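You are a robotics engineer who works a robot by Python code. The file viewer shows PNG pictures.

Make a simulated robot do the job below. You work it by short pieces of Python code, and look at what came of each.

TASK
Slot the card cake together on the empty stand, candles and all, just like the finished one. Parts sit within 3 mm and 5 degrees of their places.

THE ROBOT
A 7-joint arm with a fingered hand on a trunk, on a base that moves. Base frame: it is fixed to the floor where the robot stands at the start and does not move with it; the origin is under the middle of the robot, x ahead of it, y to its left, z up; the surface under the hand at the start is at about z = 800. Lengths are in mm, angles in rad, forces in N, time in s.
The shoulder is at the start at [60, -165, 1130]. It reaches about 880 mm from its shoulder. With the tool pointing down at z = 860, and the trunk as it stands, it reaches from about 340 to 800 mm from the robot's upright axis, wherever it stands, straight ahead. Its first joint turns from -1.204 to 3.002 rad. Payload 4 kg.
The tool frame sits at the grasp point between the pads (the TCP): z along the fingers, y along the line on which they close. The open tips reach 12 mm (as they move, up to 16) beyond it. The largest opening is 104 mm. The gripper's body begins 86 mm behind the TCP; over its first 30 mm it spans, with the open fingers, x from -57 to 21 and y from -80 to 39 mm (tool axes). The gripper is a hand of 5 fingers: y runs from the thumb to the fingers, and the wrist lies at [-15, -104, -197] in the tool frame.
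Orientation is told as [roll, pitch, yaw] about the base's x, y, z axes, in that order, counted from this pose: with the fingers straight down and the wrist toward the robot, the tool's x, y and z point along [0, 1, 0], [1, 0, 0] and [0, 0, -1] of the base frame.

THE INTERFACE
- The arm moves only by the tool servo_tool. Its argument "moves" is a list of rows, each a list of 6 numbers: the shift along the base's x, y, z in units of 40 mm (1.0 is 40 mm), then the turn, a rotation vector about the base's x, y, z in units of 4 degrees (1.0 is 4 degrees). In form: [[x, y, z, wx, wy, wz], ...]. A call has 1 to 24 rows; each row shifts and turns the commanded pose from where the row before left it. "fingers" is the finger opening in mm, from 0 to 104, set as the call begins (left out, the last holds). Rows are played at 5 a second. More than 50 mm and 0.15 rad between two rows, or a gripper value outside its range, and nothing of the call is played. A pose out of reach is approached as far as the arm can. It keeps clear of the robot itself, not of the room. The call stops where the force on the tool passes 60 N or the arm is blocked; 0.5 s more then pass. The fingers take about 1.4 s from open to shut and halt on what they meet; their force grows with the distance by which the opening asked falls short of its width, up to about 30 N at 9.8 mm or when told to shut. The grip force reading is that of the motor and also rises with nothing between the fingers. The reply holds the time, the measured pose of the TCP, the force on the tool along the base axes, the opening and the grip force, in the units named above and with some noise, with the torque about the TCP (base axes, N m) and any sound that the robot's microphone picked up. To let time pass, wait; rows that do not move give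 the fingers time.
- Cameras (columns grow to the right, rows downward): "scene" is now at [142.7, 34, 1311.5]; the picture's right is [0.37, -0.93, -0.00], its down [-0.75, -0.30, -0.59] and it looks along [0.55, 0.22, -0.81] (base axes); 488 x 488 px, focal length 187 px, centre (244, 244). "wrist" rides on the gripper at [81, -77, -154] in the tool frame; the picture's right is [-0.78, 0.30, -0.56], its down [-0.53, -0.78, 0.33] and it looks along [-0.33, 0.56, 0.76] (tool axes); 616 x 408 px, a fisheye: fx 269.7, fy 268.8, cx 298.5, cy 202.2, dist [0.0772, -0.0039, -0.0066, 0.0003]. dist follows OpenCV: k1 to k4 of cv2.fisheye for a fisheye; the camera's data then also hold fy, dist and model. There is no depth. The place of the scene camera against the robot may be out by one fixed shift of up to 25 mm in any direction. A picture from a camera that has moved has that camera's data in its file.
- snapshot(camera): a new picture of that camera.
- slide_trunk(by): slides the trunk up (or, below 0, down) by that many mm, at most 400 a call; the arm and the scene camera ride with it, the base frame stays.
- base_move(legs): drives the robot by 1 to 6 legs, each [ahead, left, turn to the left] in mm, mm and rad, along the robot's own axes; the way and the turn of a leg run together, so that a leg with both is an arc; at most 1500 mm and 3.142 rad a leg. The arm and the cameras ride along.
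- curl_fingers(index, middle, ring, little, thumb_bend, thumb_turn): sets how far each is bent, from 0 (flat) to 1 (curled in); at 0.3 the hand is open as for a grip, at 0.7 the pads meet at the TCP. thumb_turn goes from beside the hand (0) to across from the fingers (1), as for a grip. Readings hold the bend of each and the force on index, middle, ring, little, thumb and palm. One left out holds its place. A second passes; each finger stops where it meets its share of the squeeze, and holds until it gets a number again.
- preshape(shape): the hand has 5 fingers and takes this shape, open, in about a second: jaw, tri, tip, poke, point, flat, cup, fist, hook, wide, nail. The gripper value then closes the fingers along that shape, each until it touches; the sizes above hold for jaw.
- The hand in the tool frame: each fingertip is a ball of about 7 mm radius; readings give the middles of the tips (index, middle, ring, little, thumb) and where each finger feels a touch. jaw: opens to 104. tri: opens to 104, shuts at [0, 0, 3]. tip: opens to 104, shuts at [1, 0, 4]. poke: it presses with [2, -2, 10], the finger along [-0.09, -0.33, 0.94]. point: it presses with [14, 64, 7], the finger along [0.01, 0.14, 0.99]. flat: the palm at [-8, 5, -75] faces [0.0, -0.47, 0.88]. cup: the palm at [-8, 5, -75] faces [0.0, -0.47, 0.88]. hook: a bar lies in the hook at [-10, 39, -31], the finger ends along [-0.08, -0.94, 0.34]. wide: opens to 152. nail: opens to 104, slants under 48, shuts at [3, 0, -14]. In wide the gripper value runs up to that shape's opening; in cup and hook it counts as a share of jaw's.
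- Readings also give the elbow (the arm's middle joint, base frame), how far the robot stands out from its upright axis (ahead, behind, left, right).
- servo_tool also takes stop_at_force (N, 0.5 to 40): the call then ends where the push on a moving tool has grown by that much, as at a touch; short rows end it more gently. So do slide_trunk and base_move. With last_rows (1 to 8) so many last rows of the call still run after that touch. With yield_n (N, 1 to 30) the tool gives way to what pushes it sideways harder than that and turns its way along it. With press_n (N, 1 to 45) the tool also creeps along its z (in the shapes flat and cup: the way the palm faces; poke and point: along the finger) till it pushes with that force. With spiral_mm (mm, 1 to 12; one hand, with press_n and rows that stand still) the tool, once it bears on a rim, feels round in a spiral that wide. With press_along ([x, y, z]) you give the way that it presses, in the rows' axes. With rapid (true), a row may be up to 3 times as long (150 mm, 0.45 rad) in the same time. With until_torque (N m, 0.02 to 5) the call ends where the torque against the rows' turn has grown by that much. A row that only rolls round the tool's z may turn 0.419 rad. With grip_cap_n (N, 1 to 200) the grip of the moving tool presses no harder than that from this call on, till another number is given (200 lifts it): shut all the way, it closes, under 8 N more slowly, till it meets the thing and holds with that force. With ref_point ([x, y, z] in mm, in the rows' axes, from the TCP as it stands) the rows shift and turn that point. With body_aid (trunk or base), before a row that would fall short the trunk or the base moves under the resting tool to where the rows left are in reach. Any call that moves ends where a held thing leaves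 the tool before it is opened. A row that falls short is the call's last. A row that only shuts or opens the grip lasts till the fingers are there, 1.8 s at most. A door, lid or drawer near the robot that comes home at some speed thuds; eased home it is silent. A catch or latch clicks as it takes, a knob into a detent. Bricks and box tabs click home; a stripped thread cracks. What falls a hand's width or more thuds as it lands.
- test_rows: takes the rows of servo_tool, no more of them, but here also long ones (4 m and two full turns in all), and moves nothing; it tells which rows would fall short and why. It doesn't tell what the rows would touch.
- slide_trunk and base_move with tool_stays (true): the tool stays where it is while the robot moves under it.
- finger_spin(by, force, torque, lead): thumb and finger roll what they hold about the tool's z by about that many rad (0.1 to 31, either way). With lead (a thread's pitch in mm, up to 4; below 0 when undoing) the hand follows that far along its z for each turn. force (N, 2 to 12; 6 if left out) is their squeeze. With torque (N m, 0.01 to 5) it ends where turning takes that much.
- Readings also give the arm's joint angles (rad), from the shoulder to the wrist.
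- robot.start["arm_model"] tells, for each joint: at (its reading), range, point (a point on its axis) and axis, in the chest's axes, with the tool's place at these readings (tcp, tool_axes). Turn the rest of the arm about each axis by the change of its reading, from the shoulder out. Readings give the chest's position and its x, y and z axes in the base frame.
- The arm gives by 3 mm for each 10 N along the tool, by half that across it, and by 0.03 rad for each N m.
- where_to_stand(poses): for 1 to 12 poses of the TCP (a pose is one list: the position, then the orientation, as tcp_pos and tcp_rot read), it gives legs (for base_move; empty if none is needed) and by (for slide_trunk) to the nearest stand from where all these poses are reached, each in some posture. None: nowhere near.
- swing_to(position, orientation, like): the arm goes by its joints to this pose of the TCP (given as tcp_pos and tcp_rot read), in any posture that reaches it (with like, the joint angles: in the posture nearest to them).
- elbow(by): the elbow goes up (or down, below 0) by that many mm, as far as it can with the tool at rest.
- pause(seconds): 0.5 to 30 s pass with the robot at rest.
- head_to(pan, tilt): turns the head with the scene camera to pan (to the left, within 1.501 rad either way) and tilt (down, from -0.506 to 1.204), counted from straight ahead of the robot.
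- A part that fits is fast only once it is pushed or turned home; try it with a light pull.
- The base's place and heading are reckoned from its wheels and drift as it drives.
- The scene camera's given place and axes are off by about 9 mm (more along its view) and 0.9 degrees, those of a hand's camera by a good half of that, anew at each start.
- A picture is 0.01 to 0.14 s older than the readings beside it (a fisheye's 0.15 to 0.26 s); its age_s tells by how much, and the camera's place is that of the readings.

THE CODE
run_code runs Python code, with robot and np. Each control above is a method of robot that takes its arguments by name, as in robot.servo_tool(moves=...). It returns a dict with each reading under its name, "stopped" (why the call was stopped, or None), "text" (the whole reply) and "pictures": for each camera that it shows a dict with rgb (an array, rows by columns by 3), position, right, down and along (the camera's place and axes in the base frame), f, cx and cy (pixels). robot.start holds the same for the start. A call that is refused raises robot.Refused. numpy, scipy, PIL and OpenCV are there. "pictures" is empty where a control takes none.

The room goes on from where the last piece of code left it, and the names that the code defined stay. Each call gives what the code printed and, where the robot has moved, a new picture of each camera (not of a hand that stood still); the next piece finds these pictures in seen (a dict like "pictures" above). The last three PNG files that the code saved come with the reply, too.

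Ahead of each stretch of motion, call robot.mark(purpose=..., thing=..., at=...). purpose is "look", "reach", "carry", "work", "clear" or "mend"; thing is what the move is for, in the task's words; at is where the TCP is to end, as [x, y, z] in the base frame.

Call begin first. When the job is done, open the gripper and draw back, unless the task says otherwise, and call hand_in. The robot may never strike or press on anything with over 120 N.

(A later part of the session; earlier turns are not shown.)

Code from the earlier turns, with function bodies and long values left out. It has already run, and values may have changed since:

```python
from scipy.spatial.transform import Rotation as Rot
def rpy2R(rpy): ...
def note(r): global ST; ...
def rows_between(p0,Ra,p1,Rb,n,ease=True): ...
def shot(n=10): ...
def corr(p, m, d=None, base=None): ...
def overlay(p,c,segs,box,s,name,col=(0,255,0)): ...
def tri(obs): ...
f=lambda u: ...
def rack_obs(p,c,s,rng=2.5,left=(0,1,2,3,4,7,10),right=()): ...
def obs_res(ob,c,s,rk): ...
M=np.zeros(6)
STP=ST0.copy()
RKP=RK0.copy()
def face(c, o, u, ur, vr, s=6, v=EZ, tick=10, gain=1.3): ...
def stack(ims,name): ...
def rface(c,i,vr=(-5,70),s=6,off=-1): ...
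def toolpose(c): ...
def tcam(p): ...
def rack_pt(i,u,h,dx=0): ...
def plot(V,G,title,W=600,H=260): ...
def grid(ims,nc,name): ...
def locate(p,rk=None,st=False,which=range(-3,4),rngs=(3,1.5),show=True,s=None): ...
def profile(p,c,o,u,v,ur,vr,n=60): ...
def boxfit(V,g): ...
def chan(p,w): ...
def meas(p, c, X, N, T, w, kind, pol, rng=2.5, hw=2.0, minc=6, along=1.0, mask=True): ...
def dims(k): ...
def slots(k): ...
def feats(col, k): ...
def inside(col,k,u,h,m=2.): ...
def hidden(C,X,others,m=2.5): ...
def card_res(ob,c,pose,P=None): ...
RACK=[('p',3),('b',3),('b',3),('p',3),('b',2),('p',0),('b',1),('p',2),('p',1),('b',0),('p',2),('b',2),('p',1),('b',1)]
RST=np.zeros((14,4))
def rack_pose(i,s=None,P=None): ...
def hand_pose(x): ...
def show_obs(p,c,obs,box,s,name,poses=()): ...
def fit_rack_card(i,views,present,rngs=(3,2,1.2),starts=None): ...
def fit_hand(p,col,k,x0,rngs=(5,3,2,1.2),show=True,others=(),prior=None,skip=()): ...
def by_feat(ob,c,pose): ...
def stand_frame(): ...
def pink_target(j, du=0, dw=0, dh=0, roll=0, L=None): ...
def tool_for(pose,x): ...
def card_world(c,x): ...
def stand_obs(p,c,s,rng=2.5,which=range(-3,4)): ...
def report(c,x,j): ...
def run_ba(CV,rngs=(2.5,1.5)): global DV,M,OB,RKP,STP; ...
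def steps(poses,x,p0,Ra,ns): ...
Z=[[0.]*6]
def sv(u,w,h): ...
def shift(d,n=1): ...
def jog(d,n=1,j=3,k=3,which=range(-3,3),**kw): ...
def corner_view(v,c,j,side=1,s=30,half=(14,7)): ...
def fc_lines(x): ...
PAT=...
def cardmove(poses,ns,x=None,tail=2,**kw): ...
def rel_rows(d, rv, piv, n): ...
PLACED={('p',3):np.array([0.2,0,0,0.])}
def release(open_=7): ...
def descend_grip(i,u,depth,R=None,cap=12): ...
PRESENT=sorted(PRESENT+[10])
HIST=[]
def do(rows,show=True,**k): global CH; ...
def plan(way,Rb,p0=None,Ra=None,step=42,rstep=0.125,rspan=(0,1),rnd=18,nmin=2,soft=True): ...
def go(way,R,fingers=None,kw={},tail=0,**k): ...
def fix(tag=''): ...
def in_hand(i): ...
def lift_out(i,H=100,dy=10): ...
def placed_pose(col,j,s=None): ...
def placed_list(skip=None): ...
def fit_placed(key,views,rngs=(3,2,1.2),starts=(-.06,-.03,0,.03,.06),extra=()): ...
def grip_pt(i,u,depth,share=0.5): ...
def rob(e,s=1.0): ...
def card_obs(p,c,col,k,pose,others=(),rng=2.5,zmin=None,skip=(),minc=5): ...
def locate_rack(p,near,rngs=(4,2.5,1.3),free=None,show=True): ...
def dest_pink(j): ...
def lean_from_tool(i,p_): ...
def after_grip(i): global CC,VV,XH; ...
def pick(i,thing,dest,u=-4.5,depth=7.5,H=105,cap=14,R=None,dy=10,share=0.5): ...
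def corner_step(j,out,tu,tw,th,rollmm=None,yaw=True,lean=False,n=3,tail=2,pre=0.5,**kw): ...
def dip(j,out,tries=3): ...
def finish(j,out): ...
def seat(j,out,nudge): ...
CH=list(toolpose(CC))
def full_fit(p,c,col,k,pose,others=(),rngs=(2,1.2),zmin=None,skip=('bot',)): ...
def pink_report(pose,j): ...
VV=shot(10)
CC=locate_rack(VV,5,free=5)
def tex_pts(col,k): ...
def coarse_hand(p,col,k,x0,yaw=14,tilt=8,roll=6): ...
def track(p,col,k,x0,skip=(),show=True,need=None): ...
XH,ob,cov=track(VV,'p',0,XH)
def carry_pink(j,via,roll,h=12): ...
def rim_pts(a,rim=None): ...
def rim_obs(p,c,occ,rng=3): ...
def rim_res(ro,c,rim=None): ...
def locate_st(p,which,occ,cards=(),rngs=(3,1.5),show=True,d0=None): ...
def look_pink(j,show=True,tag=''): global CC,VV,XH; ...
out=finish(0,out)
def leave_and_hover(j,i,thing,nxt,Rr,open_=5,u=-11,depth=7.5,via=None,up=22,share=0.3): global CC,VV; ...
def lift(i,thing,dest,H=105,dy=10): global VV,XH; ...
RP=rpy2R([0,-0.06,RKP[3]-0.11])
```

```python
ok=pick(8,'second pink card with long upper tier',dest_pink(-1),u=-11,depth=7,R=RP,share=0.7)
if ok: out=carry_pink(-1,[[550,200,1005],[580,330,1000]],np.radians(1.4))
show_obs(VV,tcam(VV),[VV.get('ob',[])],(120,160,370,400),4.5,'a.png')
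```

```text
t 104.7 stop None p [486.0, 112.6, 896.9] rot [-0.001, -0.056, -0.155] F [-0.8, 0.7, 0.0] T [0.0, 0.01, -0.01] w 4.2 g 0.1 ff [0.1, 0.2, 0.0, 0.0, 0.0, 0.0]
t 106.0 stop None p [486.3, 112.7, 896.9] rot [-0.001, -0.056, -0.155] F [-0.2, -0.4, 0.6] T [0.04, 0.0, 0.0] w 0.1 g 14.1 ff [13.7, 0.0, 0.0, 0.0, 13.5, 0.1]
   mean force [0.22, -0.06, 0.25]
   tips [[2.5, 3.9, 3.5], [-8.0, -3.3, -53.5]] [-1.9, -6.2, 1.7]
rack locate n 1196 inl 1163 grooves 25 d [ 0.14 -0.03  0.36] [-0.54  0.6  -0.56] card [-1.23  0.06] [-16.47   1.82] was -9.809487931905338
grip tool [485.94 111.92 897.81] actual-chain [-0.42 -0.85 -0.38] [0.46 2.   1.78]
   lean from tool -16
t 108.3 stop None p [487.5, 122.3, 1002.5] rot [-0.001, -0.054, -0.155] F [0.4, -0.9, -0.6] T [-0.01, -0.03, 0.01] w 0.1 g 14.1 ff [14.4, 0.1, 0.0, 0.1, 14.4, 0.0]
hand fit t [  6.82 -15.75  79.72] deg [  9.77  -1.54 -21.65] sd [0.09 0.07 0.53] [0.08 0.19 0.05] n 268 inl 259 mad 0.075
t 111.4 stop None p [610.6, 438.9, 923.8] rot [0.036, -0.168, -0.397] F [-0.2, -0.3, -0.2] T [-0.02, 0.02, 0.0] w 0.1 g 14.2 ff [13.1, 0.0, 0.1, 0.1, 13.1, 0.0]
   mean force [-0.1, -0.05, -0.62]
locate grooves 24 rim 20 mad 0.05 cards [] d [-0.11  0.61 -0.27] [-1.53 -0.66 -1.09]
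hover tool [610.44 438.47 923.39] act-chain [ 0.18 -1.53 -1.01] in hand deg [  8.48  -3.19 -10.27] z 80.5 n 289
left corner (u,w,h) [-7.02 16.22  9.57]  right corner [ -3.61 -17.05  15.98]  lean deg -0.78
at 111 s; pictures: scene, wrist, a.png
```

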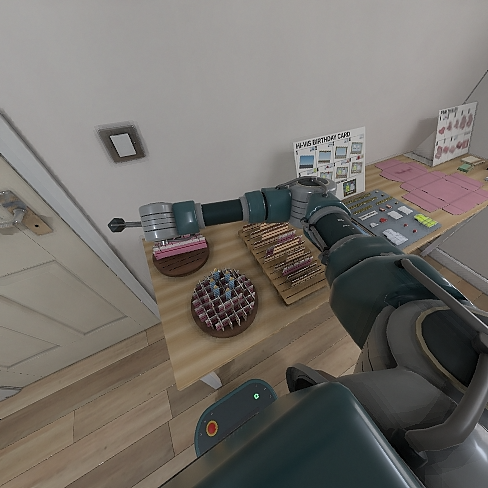

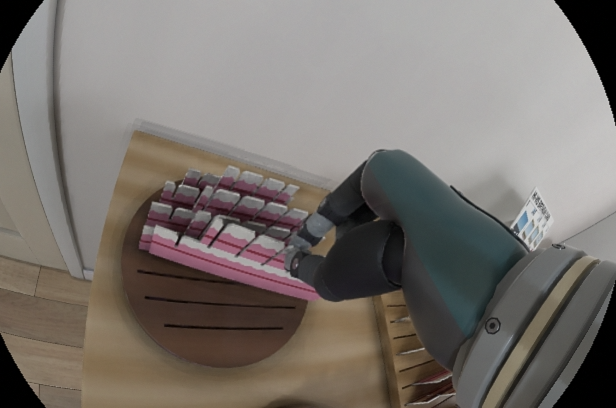

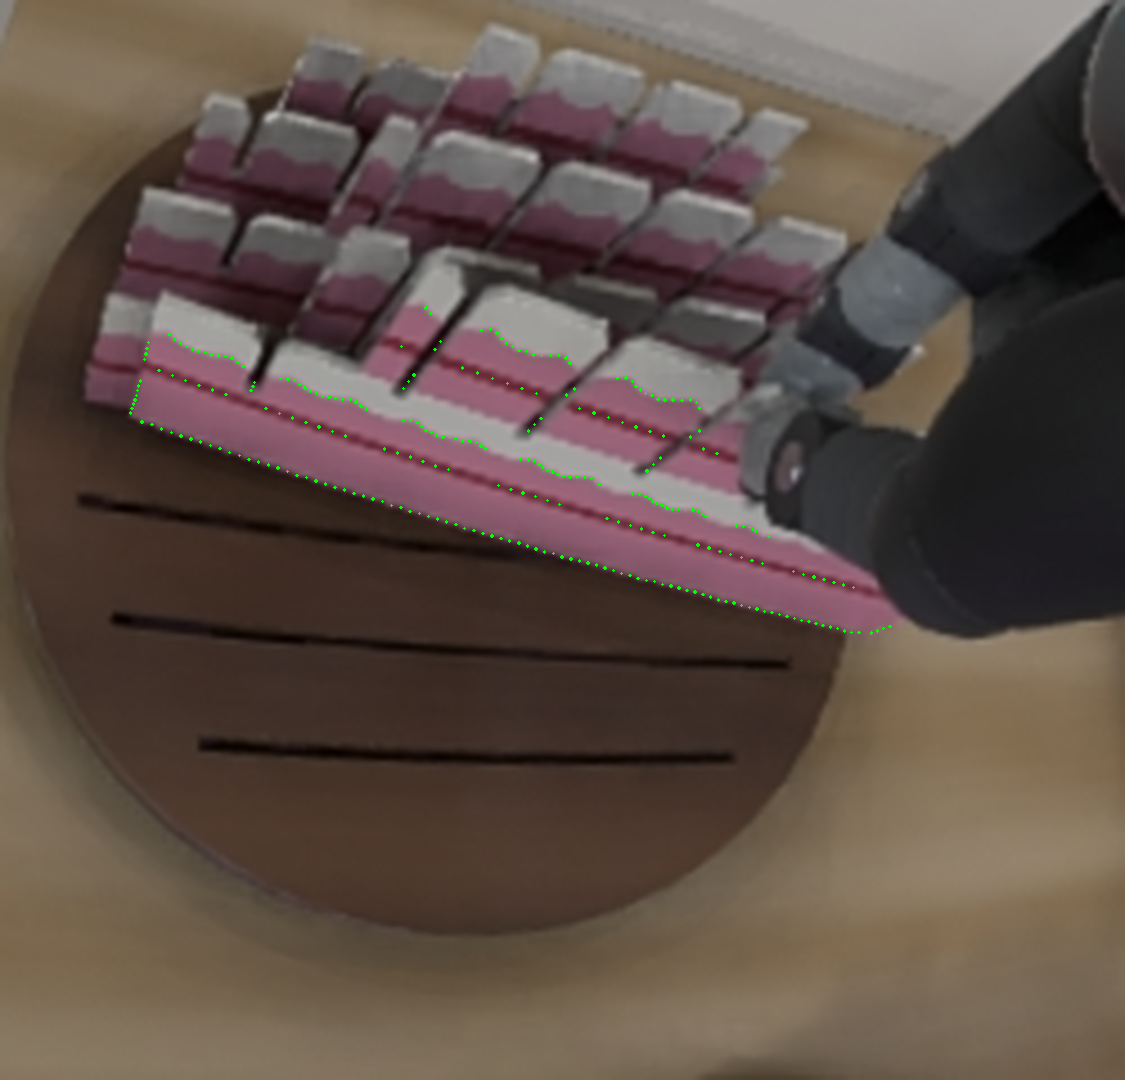

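```python
print(ST['fingertips'][0],ST['fingertips'][4])
fit_placed(('p',0),[(VV,CC)],extra=[('p',1,card_world(CC,XH))])
pt,Rt=tool_for(pink_target(-1,-1.8,-6,PAT['Ds']+11,np.radians(1.4)),XH); p_,R_=toolpose(CC)
do(rows_between(p_,R_,pt,Rt,5)+Z*3,grip_cap_n=8)
out=look_pink(-1,tag='hover'); print(ST['fingertips'][0],ST['fingertips'][4])
```

```text
[2.1, 3.8, 3.6] [0.4, -6.8, 2.1]
('p', 0) inl 22 / 22 shift [-0.51  0.04] lean mrad 6
t 113.1 stop None p [608.4, 442.3, 925.0] rot [0.046, -0.15, -0.209] F [-0.8, 0.0, 0.3] T [0.02, 0.06, 0.03] w 0.1 g 8.4 ff [6.9, 0.0, 0.0, 0.0, 6.9, 0.1]
   mean force [-0.29, 0.14, -0.01]
locate grooves 24 rim 16 mad 0.03 cards [] d [ 0.25 -0.11  0.06] [ 0.49  0.14 -0.48]
hover tool [607.97 440.87 924.47] act-chain [-0.2  -0.87 -0.16] in hand deg [ 8.49 -5.39  6.12] z 80.9 n 334
left corner (u,w,h) [-6.19 20.54 10.08]  right corner [  1.27 -28.77  17.54]  lean deg 0.68
[2.5, 5.8, 3.6] [2.6, -6.4, 3.4]
at 113 s; pictures: scene, wrist
```

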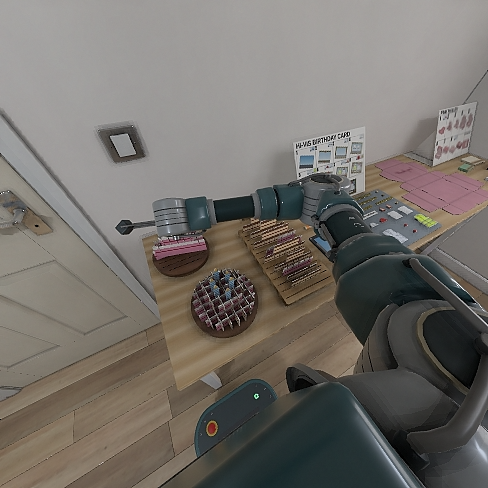

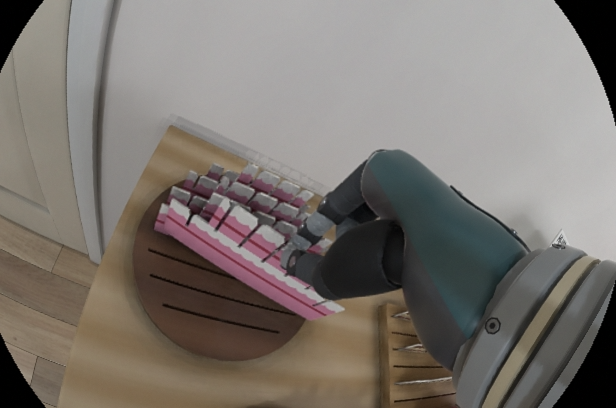

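```python
pt,Rt=tool_for(pink_target(-1,-1.8,-8,PAT['Ds']+11,np.radians(1.4)),XH); p_,R_=toolpose(CC)
do(rows_between(p_,R_,pt,Rt,6)+Z*3)
out=look_pink(-1,tag='hover'); print(ST['fingertips'][0],ST['fingertips'][4])
note(robot.pause(seconds=1)); out=look_pink(-1,show=False,tag='wait'); print(ST['fingertips'][0],ST['fingertips'][4],ST['finger forces'])
fit_placed(('p',0),[(VV,CC)],extra=[('p',1,card_world(CC,XH))])
```

```text
t 115.2 stop None p [606.0, 440.2, 923.9] rot [0.066, -0.148, 0.084] F [0.4, 0.0, 0.3] T [0.02, -0.02, 0.01] w 0.1 g 7.8 ff [6.8, 0.0, 0.0, 0.0, 6.7, 0.0]
   mean force [0.07, 0.41, -0.15]
locate grooves 24 rim 12 mad 0.08 cards [] d [ 0.38 -0.02 -0.15] [-0.78 -0.12 -0.38]
hover tool [606.96 439.35 923.07] act-chain [ 0.19 -0.87 -0.65] in hand deg [ 7.33 -5.82  2.91] z 81.0 n 333
left corner (u,w,h) [ -2.86 -11.75  10.2 ]  right corner [-2.49 -1.75 15.08]  lean deg -1.02
[2.5, 5.8, 3.6] [2.4, -6.9, 2.9]
wait tool [606.99 439.34 923.11] act-chain [ 0.22 -0.88 -0.61] in hand deg [ 6.64 -5.73  0.26] z 80.5 n 322
left corner (u,w,h) [ -3.62 -15.49  10.48]  right corner [-2.62  2.16 15.72]  lean deg -1.86
[2.5, 5.8, 3.6] [0.9, -6.9, 2.2] [7.3, 0.0, 0.0, 0.0, 7.2, 0.1]
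('p', 0) inl 78 / 79 shift [-0.4  -0.03] lean mrad 7
at 116 s; pictures: scene, wrist
```

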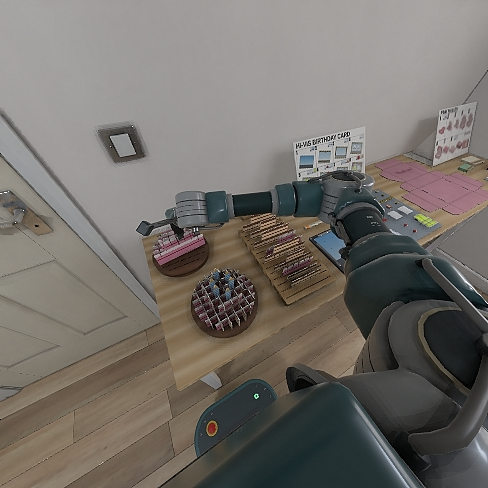

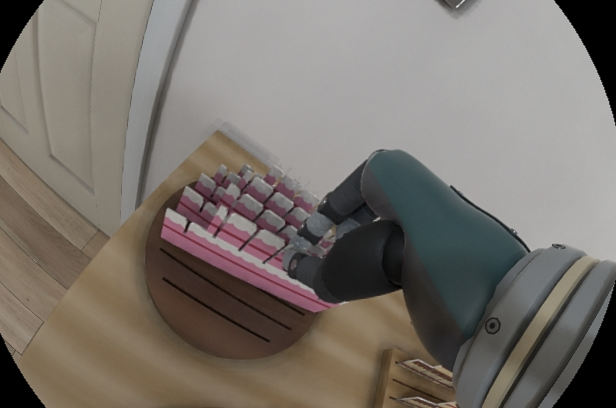

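```python
for n in range(4):
    a=XH.copy(); note(robot.pause(seconds=1.0)); out=look_pink(-1,show=False,tag='wait'); print(ST['fingertips'][0],ST['fingertips'][4],ST['finger forces'],ST['grip_force'],ST['bend'])
    if np.degrees(np.abs(XH[3:]-a[3:])).max()<0.12: break
```

```text
wait tool [606.97 439.45 923.2 ] act-chain [ 0.21 -0.77 -0.52] in hand deg [ 6.04 -6.31 -9.41] z 80.9 n 275
left corner (u,w,h) [ -8.82 -28.65   7.85]  right corner [-2.38 16.76 17.53]  lean deg -3.11
[2.5, 5.8, 3.6] [1.0, -6.8, 2.8] [6.5, 0.1, 0.0, 0.1, 6.5, 0.0] 7.9 [0.7, 1.0, 1.0, 1.0, 0.7, 1.0]
wait tool [607.   439.37 923.03] act-chain [ 0.24 -0.84 -0.69] in hand deg [  5.89  -6.48 -10.07] z 80.9 n 270
left corner (u,w,h) [ -9.57 -29.19   7.26]  right corner [-2.56 18.03 17.68]  lean deg -3.34
[2.5, 5.8, 3.6] [1.0, -6.8, 2.8] [6.6, 0.1, 0.1, 0.1, 6.7, 0.1] 8.0 [0.7, 1.0, 1.0, 1.0, 0.7, 1.0]
wait tool [607.01 439.36 923.05] act-chain [ 0.24 -0.86 -0.67] in hand deg [  5.87  -6.45 -10.04] z 81.0 n 271
left corner (u,w,h) [ -9.5  -29.09   7.31]  right corner [-2.53 18.03 17.63]  lean deg -3.34
[2.5, 5.8, 3.6] [1.0, -6.8, 2.8] [6.6, 0.0, 0.1, 0.1, 6.8, 0.0] 7.8 [0.7, 1.0, 1.0, 1.0, 0.7, 1.0]
at 119 s; pictures: scene, wrist
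```

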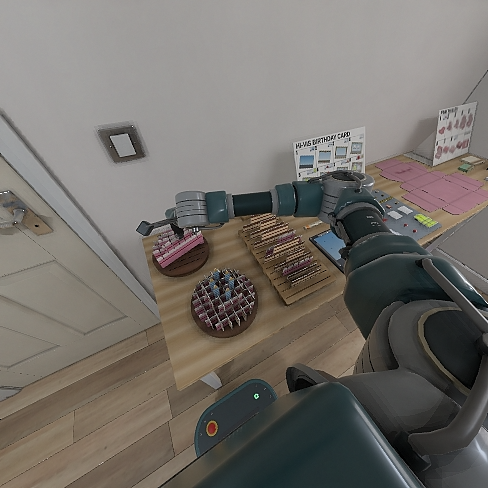

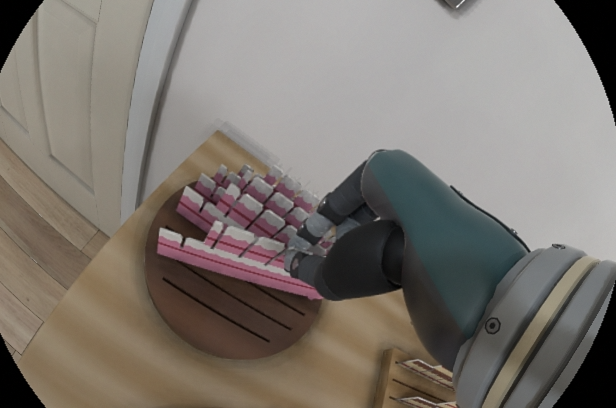

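```python
pt,Rt=tool_for(pink_target(-1,-1.8,-2.2,PAT['Ds']+7,np.radians(1.5)),XH); p_,R_=toolpose(CC)
do(rows_between(p_,R_,pt,Rt,7)+Z*3)
out=look_pink(-1,tag='hover'); print(ST['fingertips'][0],ST['fingertips'][4])
```

```text
t 121.3 stop None p [612.5, 443.2, 918.4] rot [0.091, -0.098, -0.203] F [0.3, -0.1, -0.5] T [-0.02, 0.0, -0.02] w 0.0 g 7.7 ff [7.0, 0.0, 0.0, 0.1, 7.1, 0.0]
   mean force [-0.34, -0.03, -0.24]
locate grooves 24 rim 18 mad 0.07 cards [] d [-0.1   0.09  0.04] [-0.37  0.28 -0.72]
hover tool [612.57 442.15 919.35] act-chain [ 0.08  0.03 -0.99] in hand deg [ 6.07 -6.42 -8.91] z 80.5 n 277
left corner (u,w,h) [-0.61 -1.02  6.95]  right corner [-0.5  -4.66 11.71]  lean deg 0.34
[2.5, 5.8, 3.6] [0.7, -7.8, 2.4]
at 121 s; pictures: scene, wrist
```

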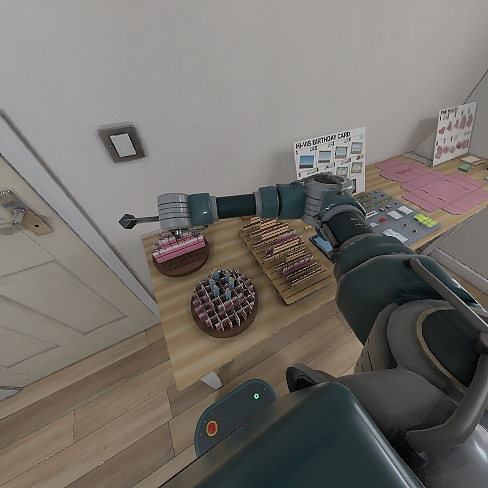

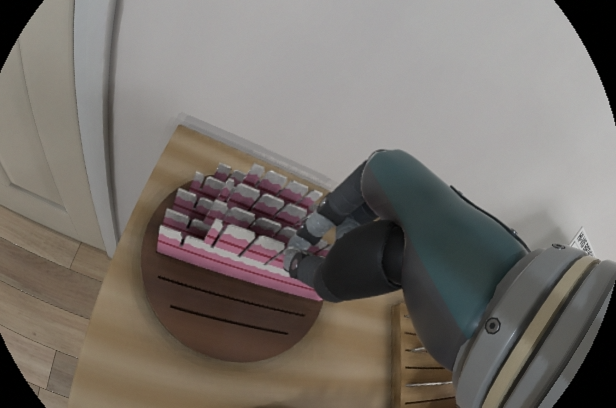

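```python
a=XH.copy()
corner_step(-1,out,-2.0,-0.35,1.8,rollmm=5,n=3,show=False); out=look_pink(-1,show=False,tag='near')
if np.degrees(np.abs(XH[3:]-a[3:])).max()<0.5 and out[1][2]-out[0][2]>2.5 and out[0][0]<-0.5 and abs(out[0][1]-out[1][1])<2.5: out=dip(-1,out)
grid([corner_view(VV,CC,-1,s=24),corner_view(VV,CC,-1,-1,s=24)],2,'a.png')
```

```text
near tool [614.95 441.6  914.1 ] act-chain [-0.18  0.8  -1.22] in hand deg [ 6.06 -6.41 -8.93] z 80.5 n 277
left corner (u,w,h) [-1.63 -0.21  1.2 ]  right corner [-1.53 -0.34  6.92]  lean deg 0.07
dip tool [615.31 440.61 910.97] act-chain [-0.28 -0.18 -0.84] in hand deg [ 6.13 -6.5  -9.01] z 80.3 n 192
left corner (u,w,h) [-2.55  0.04 -1.72]  right corner [-2.46  0.01  3.99]  lean deg 0.03
at 124 s; pictures: scene, wrist, a.png
```

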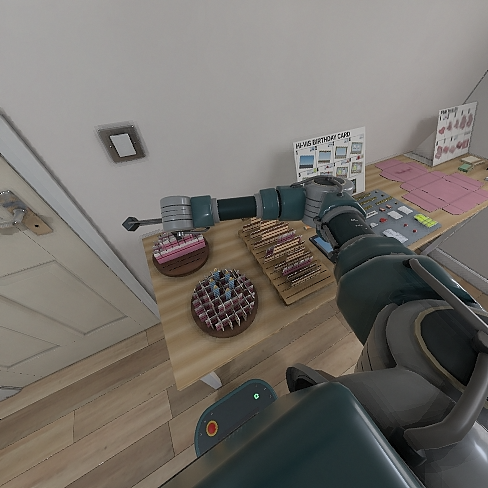

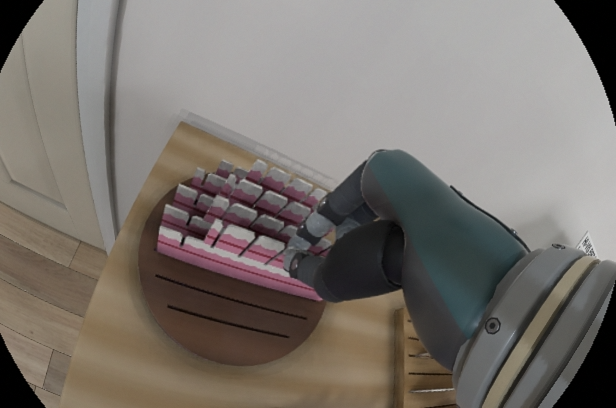

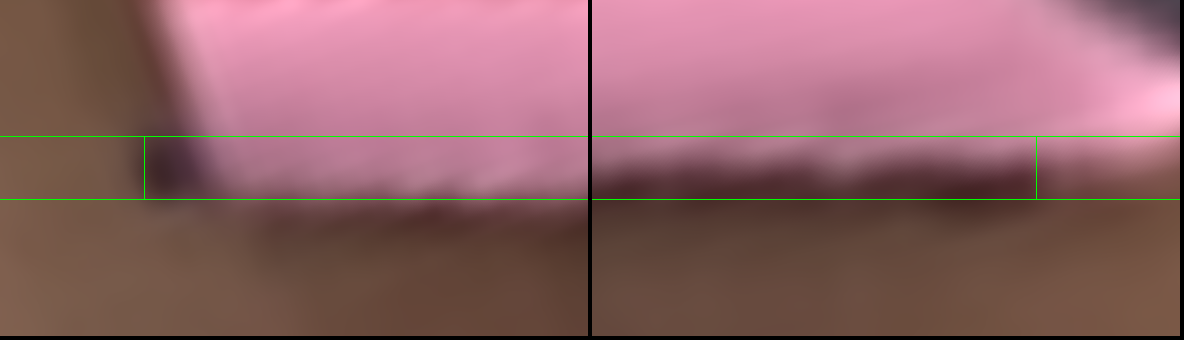

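```python
out=finish(-1,out); print(ST['finger forces'])
fit_placed(('p',0),[(VV,CC)],extra=[('p',1,card_world(CC,XH))])
```

```text
slide tool [614.75 443.13 908.48] act-chain [-0.88 -0.7  -1.66] in hand deg [ 5.95 -6.43 -8.92] z 80.4 n 192
left corner (u,w,h) [-0.06 -0.14 -4.29]  right corner [ 0.04 -0.32  1.44]  lean deg -0.19
t 126.3 stop None p [617.1, 439.9, 901.8] rot [0.123, -0.098, -0.184] F [-0.3, 1.1, 1.8] T [0.04, 0.0, -0.01] w 0.0 g 8.4 ff [7.4, 0.0, 0.0, 0.0, 7.4, 0.0]
seat tool [615.59 440.08 900.69] act-chain [-0.19 -0.55 -1.31] in hand deg [ 6.54 -6.44 -8.94] z 80.5 n 190
left corner (u,w,h) [ 0.14  0.11 -8.94]  right corner [ 0.14  0.05 -9.27]  lean deg 0.38
[7.4, 0.0, 0.0, 0.0, 7.4, 0.0]
('p', 0) inl 96 / 97 shift [-0.61  0.09] lean mrad 4
at 126 s; pictures: scene, wrist
```

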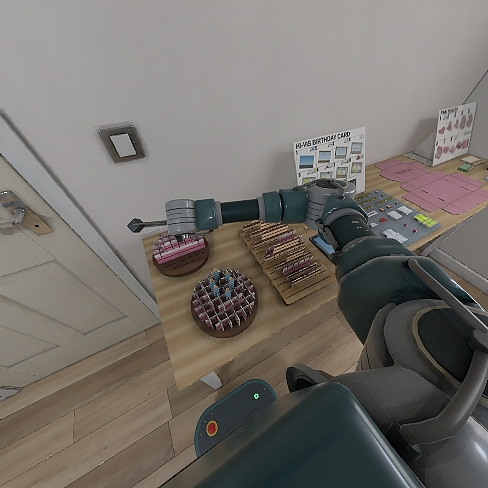

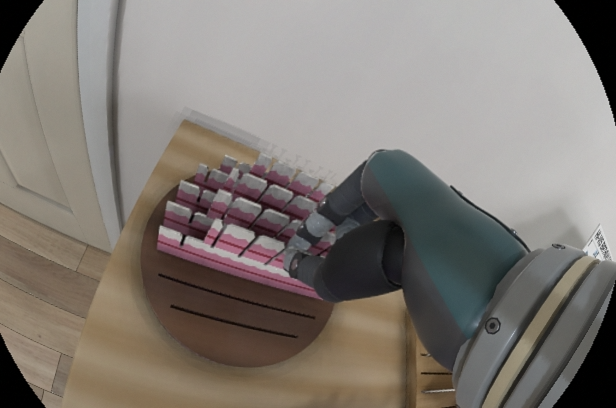

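```python
def rack_look(i,nb=True):
    global VV,CC
    VV=shot(10); CC=locate_rack(VV,i,show=False)
    for n in ([i-1,i+1,i] if nb else [i]):
        if n in PRESENT:
            dv=rack_pt(n,0,45)-CC['position']
            if dv[0]/-dv[2]>0.19 or RACK[n][0]=='b':
                sc,s,tot=fit_rack_card(n,[(VV,CC)],PRESENT,starts=[[RST[n,0],0,l,0] for l in (-.06,-.03,0,.03,.06)],rngs=(2.5,1.5))
                print('  card',n,sc,tot,s[:2],'lean %.0f was %.0f'%(s[2]*1000,RST[n,2]*1000)); RST[n]=s
    CC=locate_rack(VV,i,free=i,rngs=(2.5,1.3)); fix('rack hover')
def leave_and_hover(j,i,thing,nxt,Rr,open_=5,u=-11,depth=7.5,via=None,up=22,share=0.5,shape=None,rise=22,drop=0):
    global VV,CC
    PLACED['p',j]=np.array([0.2,0,0,0.])
    robot.mark(purpose='clear',thing=thing,at=list(map(float,CH[0]+[0,0,rise])))
    do([[0.]*6] if not drop else shift([0,0,1.0])+Z,fingers=open_)
    g=grip_pt(i,u,depth,share)
    do(shift([0,0,4])+shift([0,0,(rise-4)/2],2),show=False)
    VV=shot(8); CC=locate_st(VV,range(-3,j),placed_list(),show=False); fit_placed(('p',j),[(VV,CC)])
    pink_report(full_fit(VV,CC,'p',abs(j),placed_pose('p',j),zmin=STP[2]+2)[0],j)
    if ('p',j+1) in PLACED and j<2: fit_placed(('p',j+1),[(VV,CC)])
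    robot.mark(purpose='reach',thing=nxt,at=list(map(float,g)))
    if shape: note(robot.preshape(shape=shape))
    go((via or [])+[g+[0,40,up+25],g+[0,0,up]],Rr,fingers=7 if shape else None,rspan=(0.05,0.8),rnd=12,tail=1)
    rack_look(i); print(ST['fingertips'][0],ST['fingertips'][4])
Rr=rpy2R([0,0,RKP[3]])
leave_and_hover(-1,7,'second pink card with long upper tier','second pink card with short upper tier',Rr,u=-4.5,depth=7,via=[[590,380,950]],shape='tri',rise=32)
show_obs(VV,CC,[],(120,150,380,400),4,'a.png',[(*RACK[i],rack_pose(i)) for i in (7,)])
```

```text
t 127.6 stop None p [615.6, 440.2, 901.0] rot [0.123, -0.098, -0.184] F [0.4, 0.1, -0.4] T [0.0, 0.02, -0.03] w 3.4 g 0.0 ff [0.0, 0.0, 0.0, 0.0, 0.1, 0.0]
   mean force [-0.13, 0.23, 0.63]
('p', -1) inl 212 / 215 shift [-0.35  0.2 ] lean mrad 3
pink -1 left [-0.25  0.1  -8.82] right [-0.25 -0.11 -8.79] lean 2
('p', 0) inl 105 / 105 shift [-0.75  0.06] lean mrad 3
t 133.2 stop None p [465.3, 109.7, 918.4] rot [-0.003, -0.001, -0.046] F [0.1, -0.2, 0.3] T [-0.02, 0.03, 0.01] w 7.4 g 0.1 ff [0.0, 0.0, 0.0, 0.1, 0.0, 0.0]
  card 6 311 314 [-0.2   0.13] lean 28 was 28
  card 7 190 210 [-12.41  -0.36] lean 11 was 3
rack locate n 1171 inl 1126 grooves 40 d [ 0.69 -1.44  0.41] [-0.91 -1.12  0.26] card [-12.41  -0.38] [12.16 -1.13] was 11.405471145173447
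rack hover tool [464.83 107.87 918.49] actual-chain [ 0.9  -0.23 -1.71] [ 0.34 -2.21  0.77]
[8.5, 10.7, 4.5] [0.3, -12.5, 3.1]
at 133 s; pictures: scene, wrist, a.png
```

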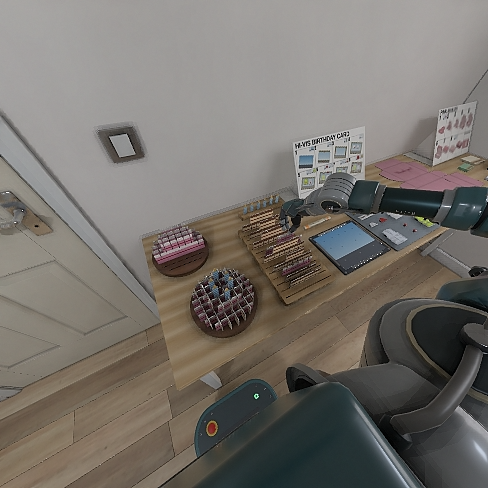

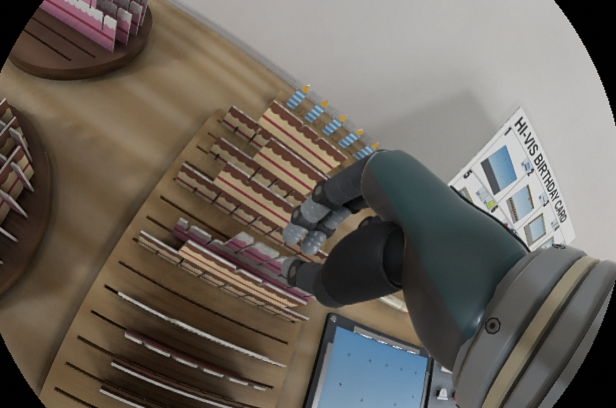

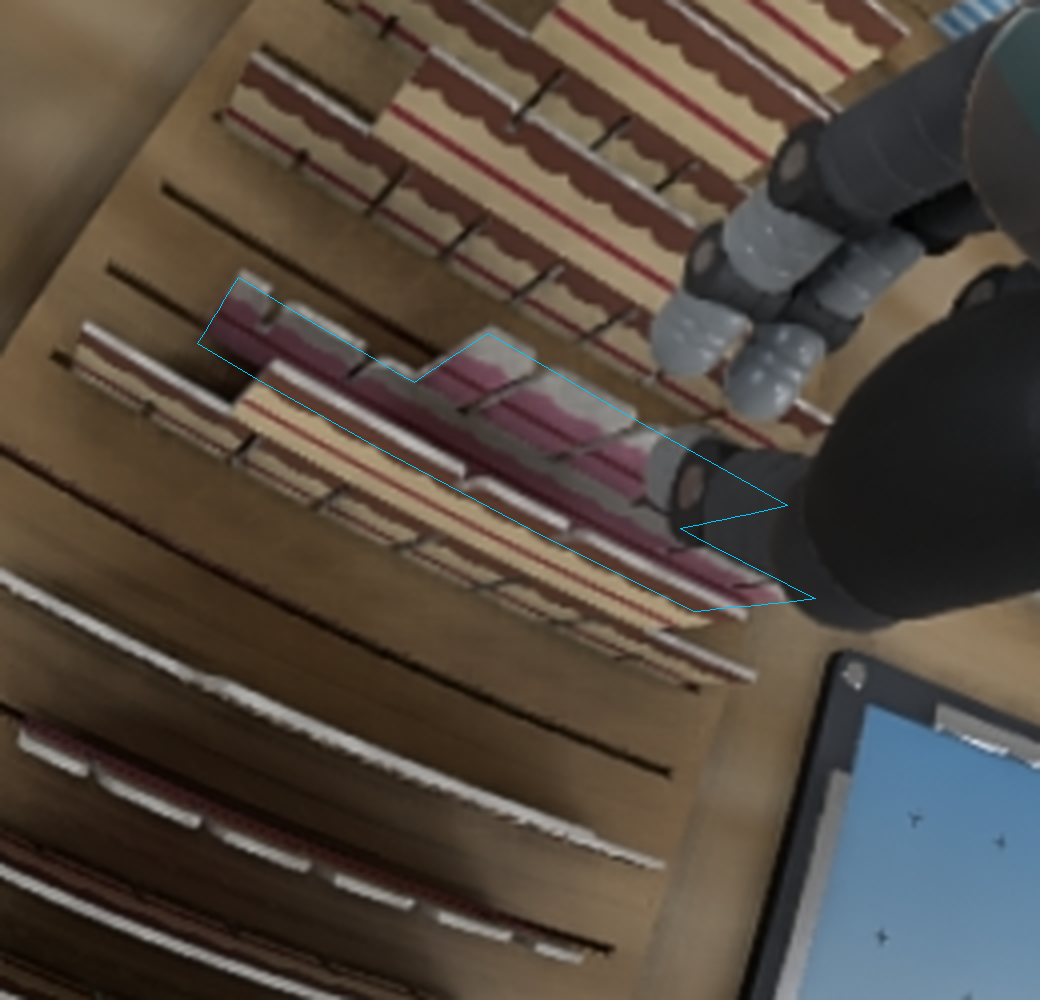

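```python
ok=pick(7,'second pink card with short upper tier',dest_pink(-2),u=-4.5,depth=7)
if ok: out=carry_pink(-2,[[530,200,1005],[565,330,1000]],np.radians(1.7),h=11)
show_obs(VV,tcam(VV),[VV.get('ob',[])],(120,160,370,400),4.5,'a.png')
```

```text
t 134.5 stop None p [462.4, 110.5, 898.5] rot [-0.001, -0.002, -0.044] F [0.2, 0.0, 0.5] T [0.03, 0.01, -0.01] w 7.4 g 0.0 ff [0.0, 0.1, 0.0, 0.0, 0.0, 0.0]
t 136.0 stop None p [464.5, 110.5, 898.1] rot [-0.001, -0.001, -0.047] F [1.3, 0.0, 0.7] T [0.05, 0.01, -0.02] w 0.1 g 14.4 ff [6.4, 5.8, 0.0, 0.0, 12.1, 0.1]
   mean force [0.17, 0.04, 0.05]
   tips [[8.6, 6.1, 4.3], [-9.4, 6.5, 3.5]] [0.4, -6.6, 2.1]
rack locate n 1022 inl 952 grooves 37 d [1.65 1.18 0.1 ] [-0.73  0.66 -0.03] card [-13.04   0.  ] [ 5.04 -0.96] was 9.316164223326547
grip tool [463.3  109.42 897.44] actual-chain [-0.36  1.37 -0.75] [ 1.22 -2.83  1.52]
   lean from tool 1
t 138.0 stop None p [463.4, 120.3, 1002.7] rot [-0.001, -0.001, -0.047] F [0.8, 0.4, 0.0] T [-0.01, -0.01, 0.0] w 0.1 g 14.1 ff [6.2, 5.8, 0.0, 0.0, 12.1, 0.0]
hand fit t [ 2.24 -4.27 79.95] deg [ 3.2  -0.07 -0.07] sd [0.08 0.08 0.26] [0.04 0.11 0.04] n 260 inl 257 mad 0.049
t 141.3 stop None p [590.4, 451.1, 922.0] rot [-0.026, -0.053, -0.024] F [0.4, 0.5, -0.1] T [0.02, -0.01, 0.0] w 0.1 g 13.9 ff [6.1, 5.9, 0.1, 0.0, 12.1, 0.0]
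   mean force [0.36, -0.2, -0.3]
locate grooves 12 rim 13 mad 0.04 cards [] d [ 0.23 -0.04  1.34] [-0.01  1.76  0.48]
hover tool [590.19 450.85 921.46] act-chain [ 0.01  0.61 -1.27] in hand deg [ 5.58  2.34 -2.98] z 80.1 n 270
left corner (u,w,h) [  2.4  -10.61  12.55]  right corner [ 2.61 -2.97 10.61]  lean deg 2.67
at 141 s; pictures: scene, wrist, a.png
```

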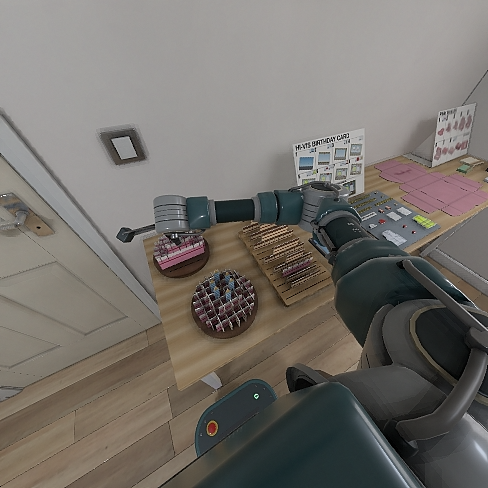

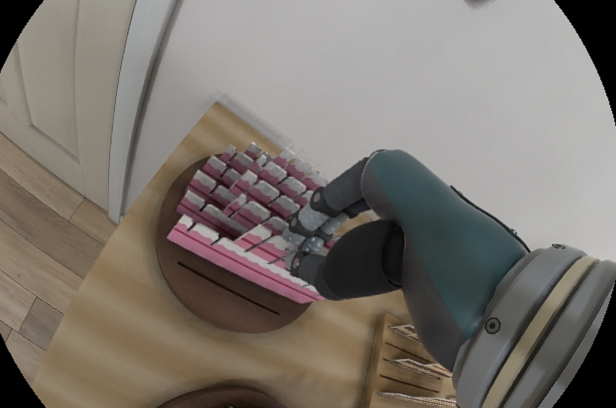

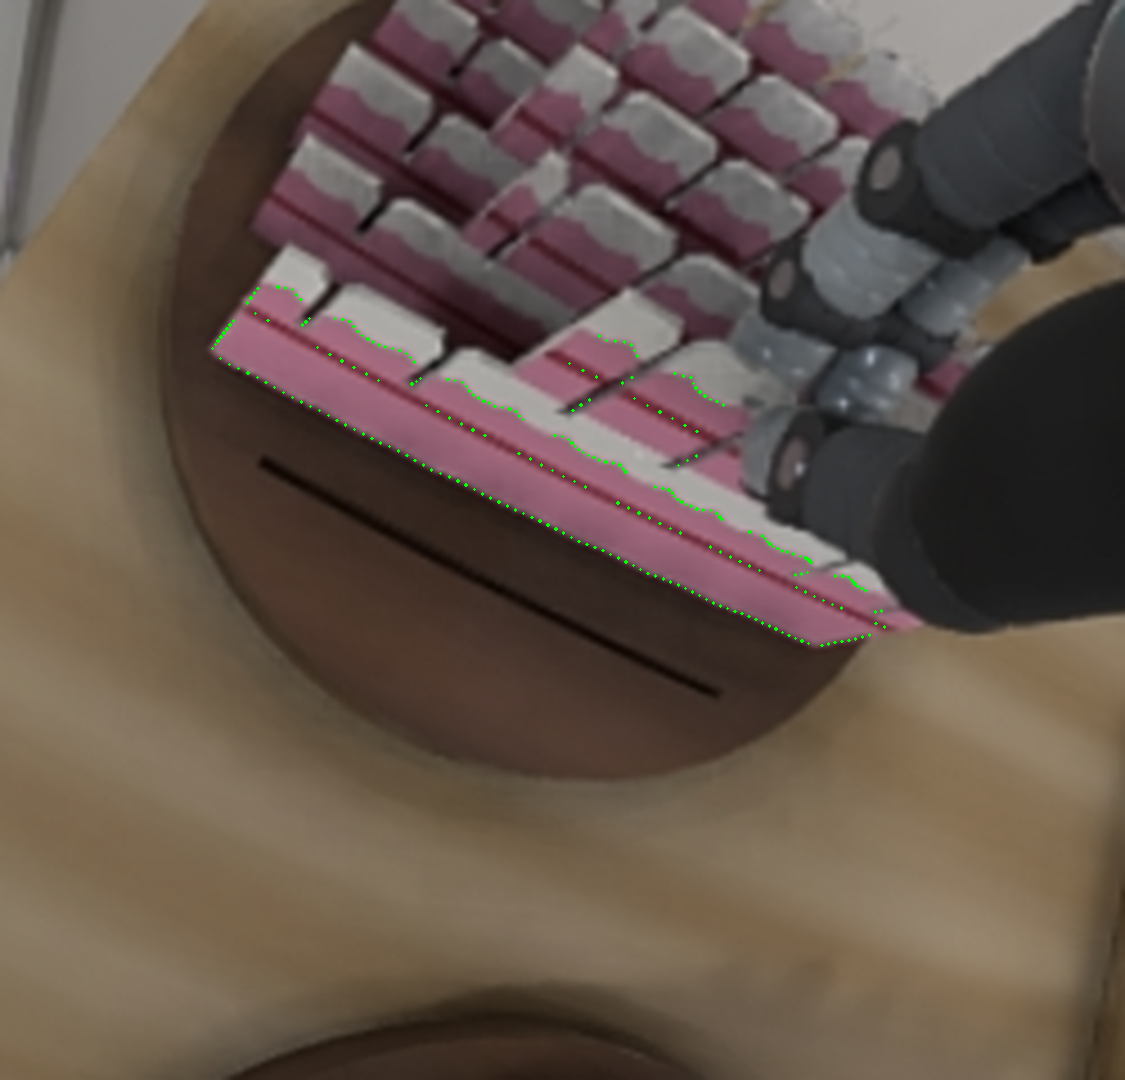

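```python
def look_pink(j,show=True,tag=''):
    global XH,CC,VV
    k=abs(j); VV=shot(12)
    XH,ob,cov=track(VV,'p',k,XH,show=False,skip=('bot',))
    CC=locate_st(VV,range(-3,j),placed_list()+[('p',k,card_world(corr(VV,M),XH))],cards=[('p',n) for n in (j+1,j+2)] if j<=-2 else (),show=show); t,R=card_world(CC,XH); L=dims(k)[0]
    if min((t+R@[s*L,0,-PAT['Ds']])[2] for s in (1,-1))>STP[2]-1.5: XH,ob,cov=fit_hand(VV,'p',k,XH,rngs=(2,1.2),show=False)
    VV['ob']=ob; p_,R_=toolpose(CC); e=p_-CH[0]; HIST.append((tag,p_,e,Rot.from_matrix(R_@CH[1].T).as_rotvec()*1000)); print(tag,'tool',p_,'act-chain',e,'in hand deg',np.degrees(XH[3:]),'z %.1f n %d'%(XH[2],sum(len(o_[2]) for o_ in ob)))
    return report(CC,XH,j)
for n in (-1,0): PLACED['p',n][0]=-0.3
out=look_pink(-2,tag='hover')
corner_step(-2,out,-1.8,-0.8,3.2,rollmm=4,lean=True,n=4,show=False); out=look_pink(-2,tag='near')
```

```text
locate grooves 12 rim 13 mad 0.04 cards [112, 100] d [ 0.14 -0.08  1.23] [-0.01  1.8   0.53]
hover tool [590.18 450.89 921.51] act-chain [ 0.    0.65 -1.22] in hand deg [ 5.59  2.36 -2.99] z 80.1 n 270
left corner (u,w,h) [  2.44 -10.61  12.6 ]  right corner [ 2.64 -2.98 10.63]  lean deg 2.67
locate grooves 12 rim 14 mad 0.10 cards [90, 92] d [-0.45 -0.15 -0.47] [-0.37 -0.63 -0.39]
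near tool [592.21 449.9  916.86] act-chain [0.37 0.56 0.32] in hand deg [ 5.56  1.2  -1.54] z 80.3 n 273
left corner (u,w,h) [-4.18  1.25  3.19]  right corner [-3.98 -1.77 10.44]  lean deg -0.10
at 143 s; pictures: scene, wrist
```

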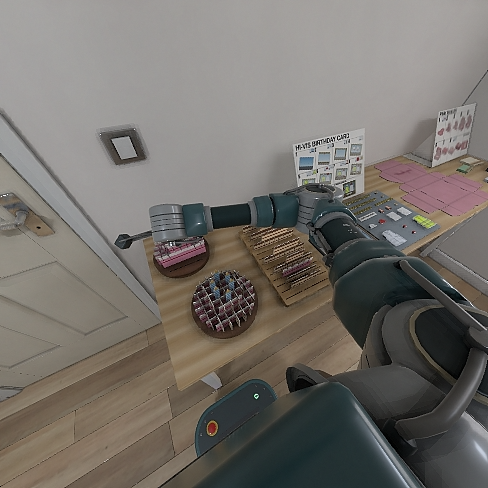

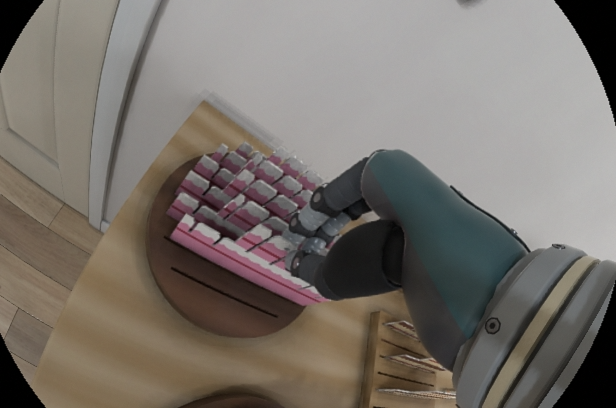

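```python
def near_dip(j,out,h=1.6):
    for n in range(3):
        a=XH.copy(); corner_step(j,out,-1.8,-0.35,h,rollmm=4,n=2,show=False); out=look_pink(j,show=False,tag='near')
        if np.degrees(np.abs(XH[3:]-a[3:])).max()<0.5 and out[1][2]-out[0][2]>2.3 and out[0][0]<-0.5 and abs(out[0][1]-out[1][1])<2.5: return dip(j,out)
    return out
out=near_dip(-2,out)
grid([corner_view(VV,CC,-2,s=24),corner_view(VV,CC,-2,-1,s=24)],2,'a.png'); print(ST['finger forces'])
```

```text
near tool [592.22 450.19 913.42] act-chain [0.49 0.46 0.06] in hand deg [ 5.4   1.08 -1.47] z 80.1 n 271
left corner (u,w,h) [-1.75  0.52  1.52]  right corner [-1.7 -0.5  5.5]  lean deg -0.41
edge tool [591.38 450.24 911.88] act-chain [ 0.08  0.5  -0.83] in hand deg [ 5.48  1.09 -1.49] z 80.2 n 272
left corner (u,w,h) [-1.75 -0.31 -0.08]  right corner [-1.69 -1.32  3.91]  lean deg -0.37
edge tool [591.97 450.67 912.17] act-chain [ 0.34  0.94 -1.03] in hand deg [ 5.41  1.11 -1.49] z 80.1 n 271
left corner (u,w,h) [-1.26  0.28  0.34]  right corner [-1.21 -0.71  4.3 ]  lean deg -0.45
dip tool [591.19 450.84 910.77] act-chain [-0.41  1.11  0.21] in hand deg [ 5.27  1.11 -1.36] z 80.3 n 273
left corner (u,w,h) [-1.24  0.1  -1.34]  right corner [-1.18 -1.36  2.74]  lean deg -0.63
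[6.5, 5.9, 0.0, 0.0, 12.5, 0.0]
at 146 s; pictures: scene, wrist, a.png
```

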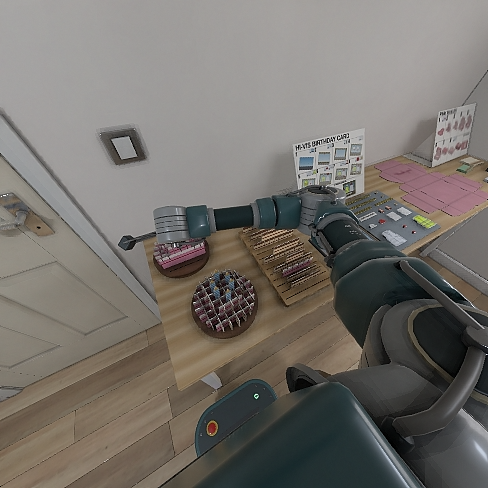

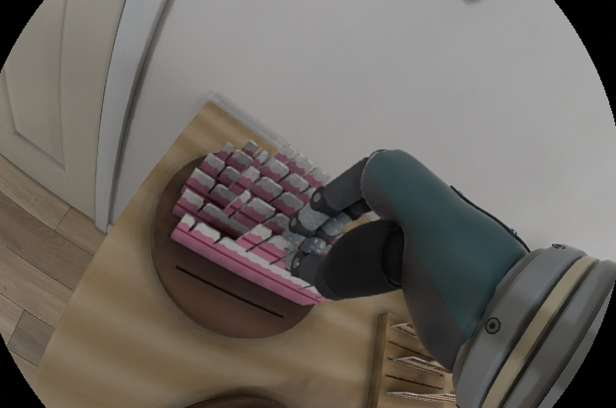

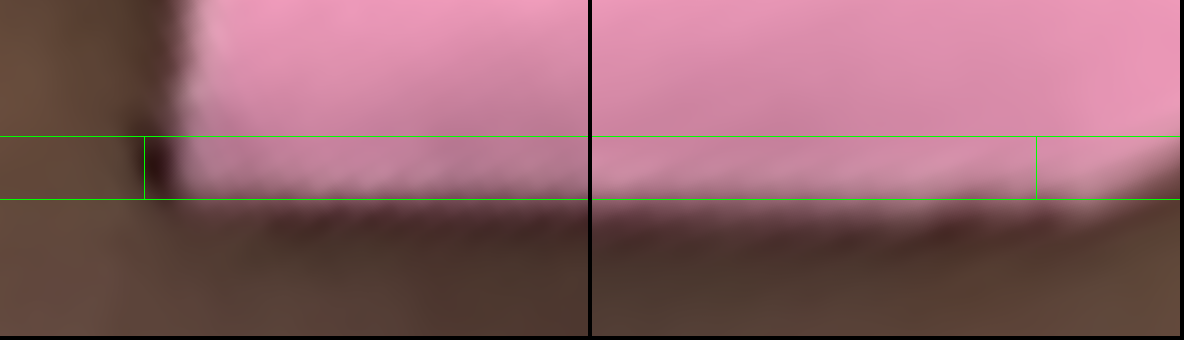

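```python
def seat(j,out,nudge,depth=None):
    Lc,Rc=out; L=dims(abs(j))[0]; o,ex,ey=stand_frame(); t,R=card_world(CC,XH); piv=t+R@[L,0,-PAT['Ds']]; depth=PAT['Ds']-0.3 if depth is None else depth
    d1=max(min(max(Rc[2],0)+1.8,depth+Lc[2]-0.5),0.2); lean=R[:,2]@ex; H=PAT['H2'] if abs(j)<3 else PAT['H1']
    rows=shift(sv(nudge,0,-0.1))+shift(sv(0.2,0,-d1),2)
    rows+=rel_rows(sv(-nudge*0.3-0.3,-lean*H*0.8,-depth-(Lc[2]-d1-0.1)),ex*(Rc[2]-Lc[2])/(2*L),piv,3)
    return do(rows+Z,stop_at_force=9)
def finish(j,out,depth=None):
    Lc,Rc=out
    corner_step(j,out,0.5,0.0,Lc[2]-max(Rc[2]-1.6,0)*0.7,n=2,show=False); out=look_pink(j,show=False,tag='slide'); Lc,Rc=out
    if Lc[2]<-1 and Lc[0]>-1.0 and abs(Rc[1])<0.9:
        seat(j,out,max(0.35-Lc[0],0.15),depth); out=look_pink(j,show=False,tag='seat')
    return out
out=finish(-2,out,4.3); print(ST['finger forces'])
fit_placed(('p',-1),[(VV,CC)],extra=[('p',2,card_world(CC,XH))])
```

```text
slide tool [592.63 451.5  909.65] act-chain [ 0.38  0.07 -0.11] in hand deg [ 5.44  1.02 -1.47] z 80.0 n 197
left corner (u,w,h) [-0.4  -0.1  -2.14]  right corner [-0.35  0.25  1.88]  lean deg -0.29
t 148.9 stop None p [592.6, 451.1, 904.5] rot [-0.021, -0.098, -0.044] F [-0.5, -0.4, 1.0] T [-0.02, 0.01, -0.02] w 0.1 g 13.7 ff [7.1, 5.9, 0.0, 0.0, 13.1, 0.0]
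seat tool [592.3  450.46 905.12] act-chain [-0.27  1.01 -0.44] in hand deg [ 5.14  1.17 -1.5 ] z 80.0 n 196
left corner (u,w,h) [ 0.33 -0.13 -4.84]  right corner [ 0.33  0.05 -4.38]  lean deg -0.51
[7.1, 5.9, 0.0, 0.0, 13.1, 0.0]
('p', -1) inl 107 / 110 shift [-0.45  0.16] lean mrad 6
at 149 s; pictures: scene, wrist
```

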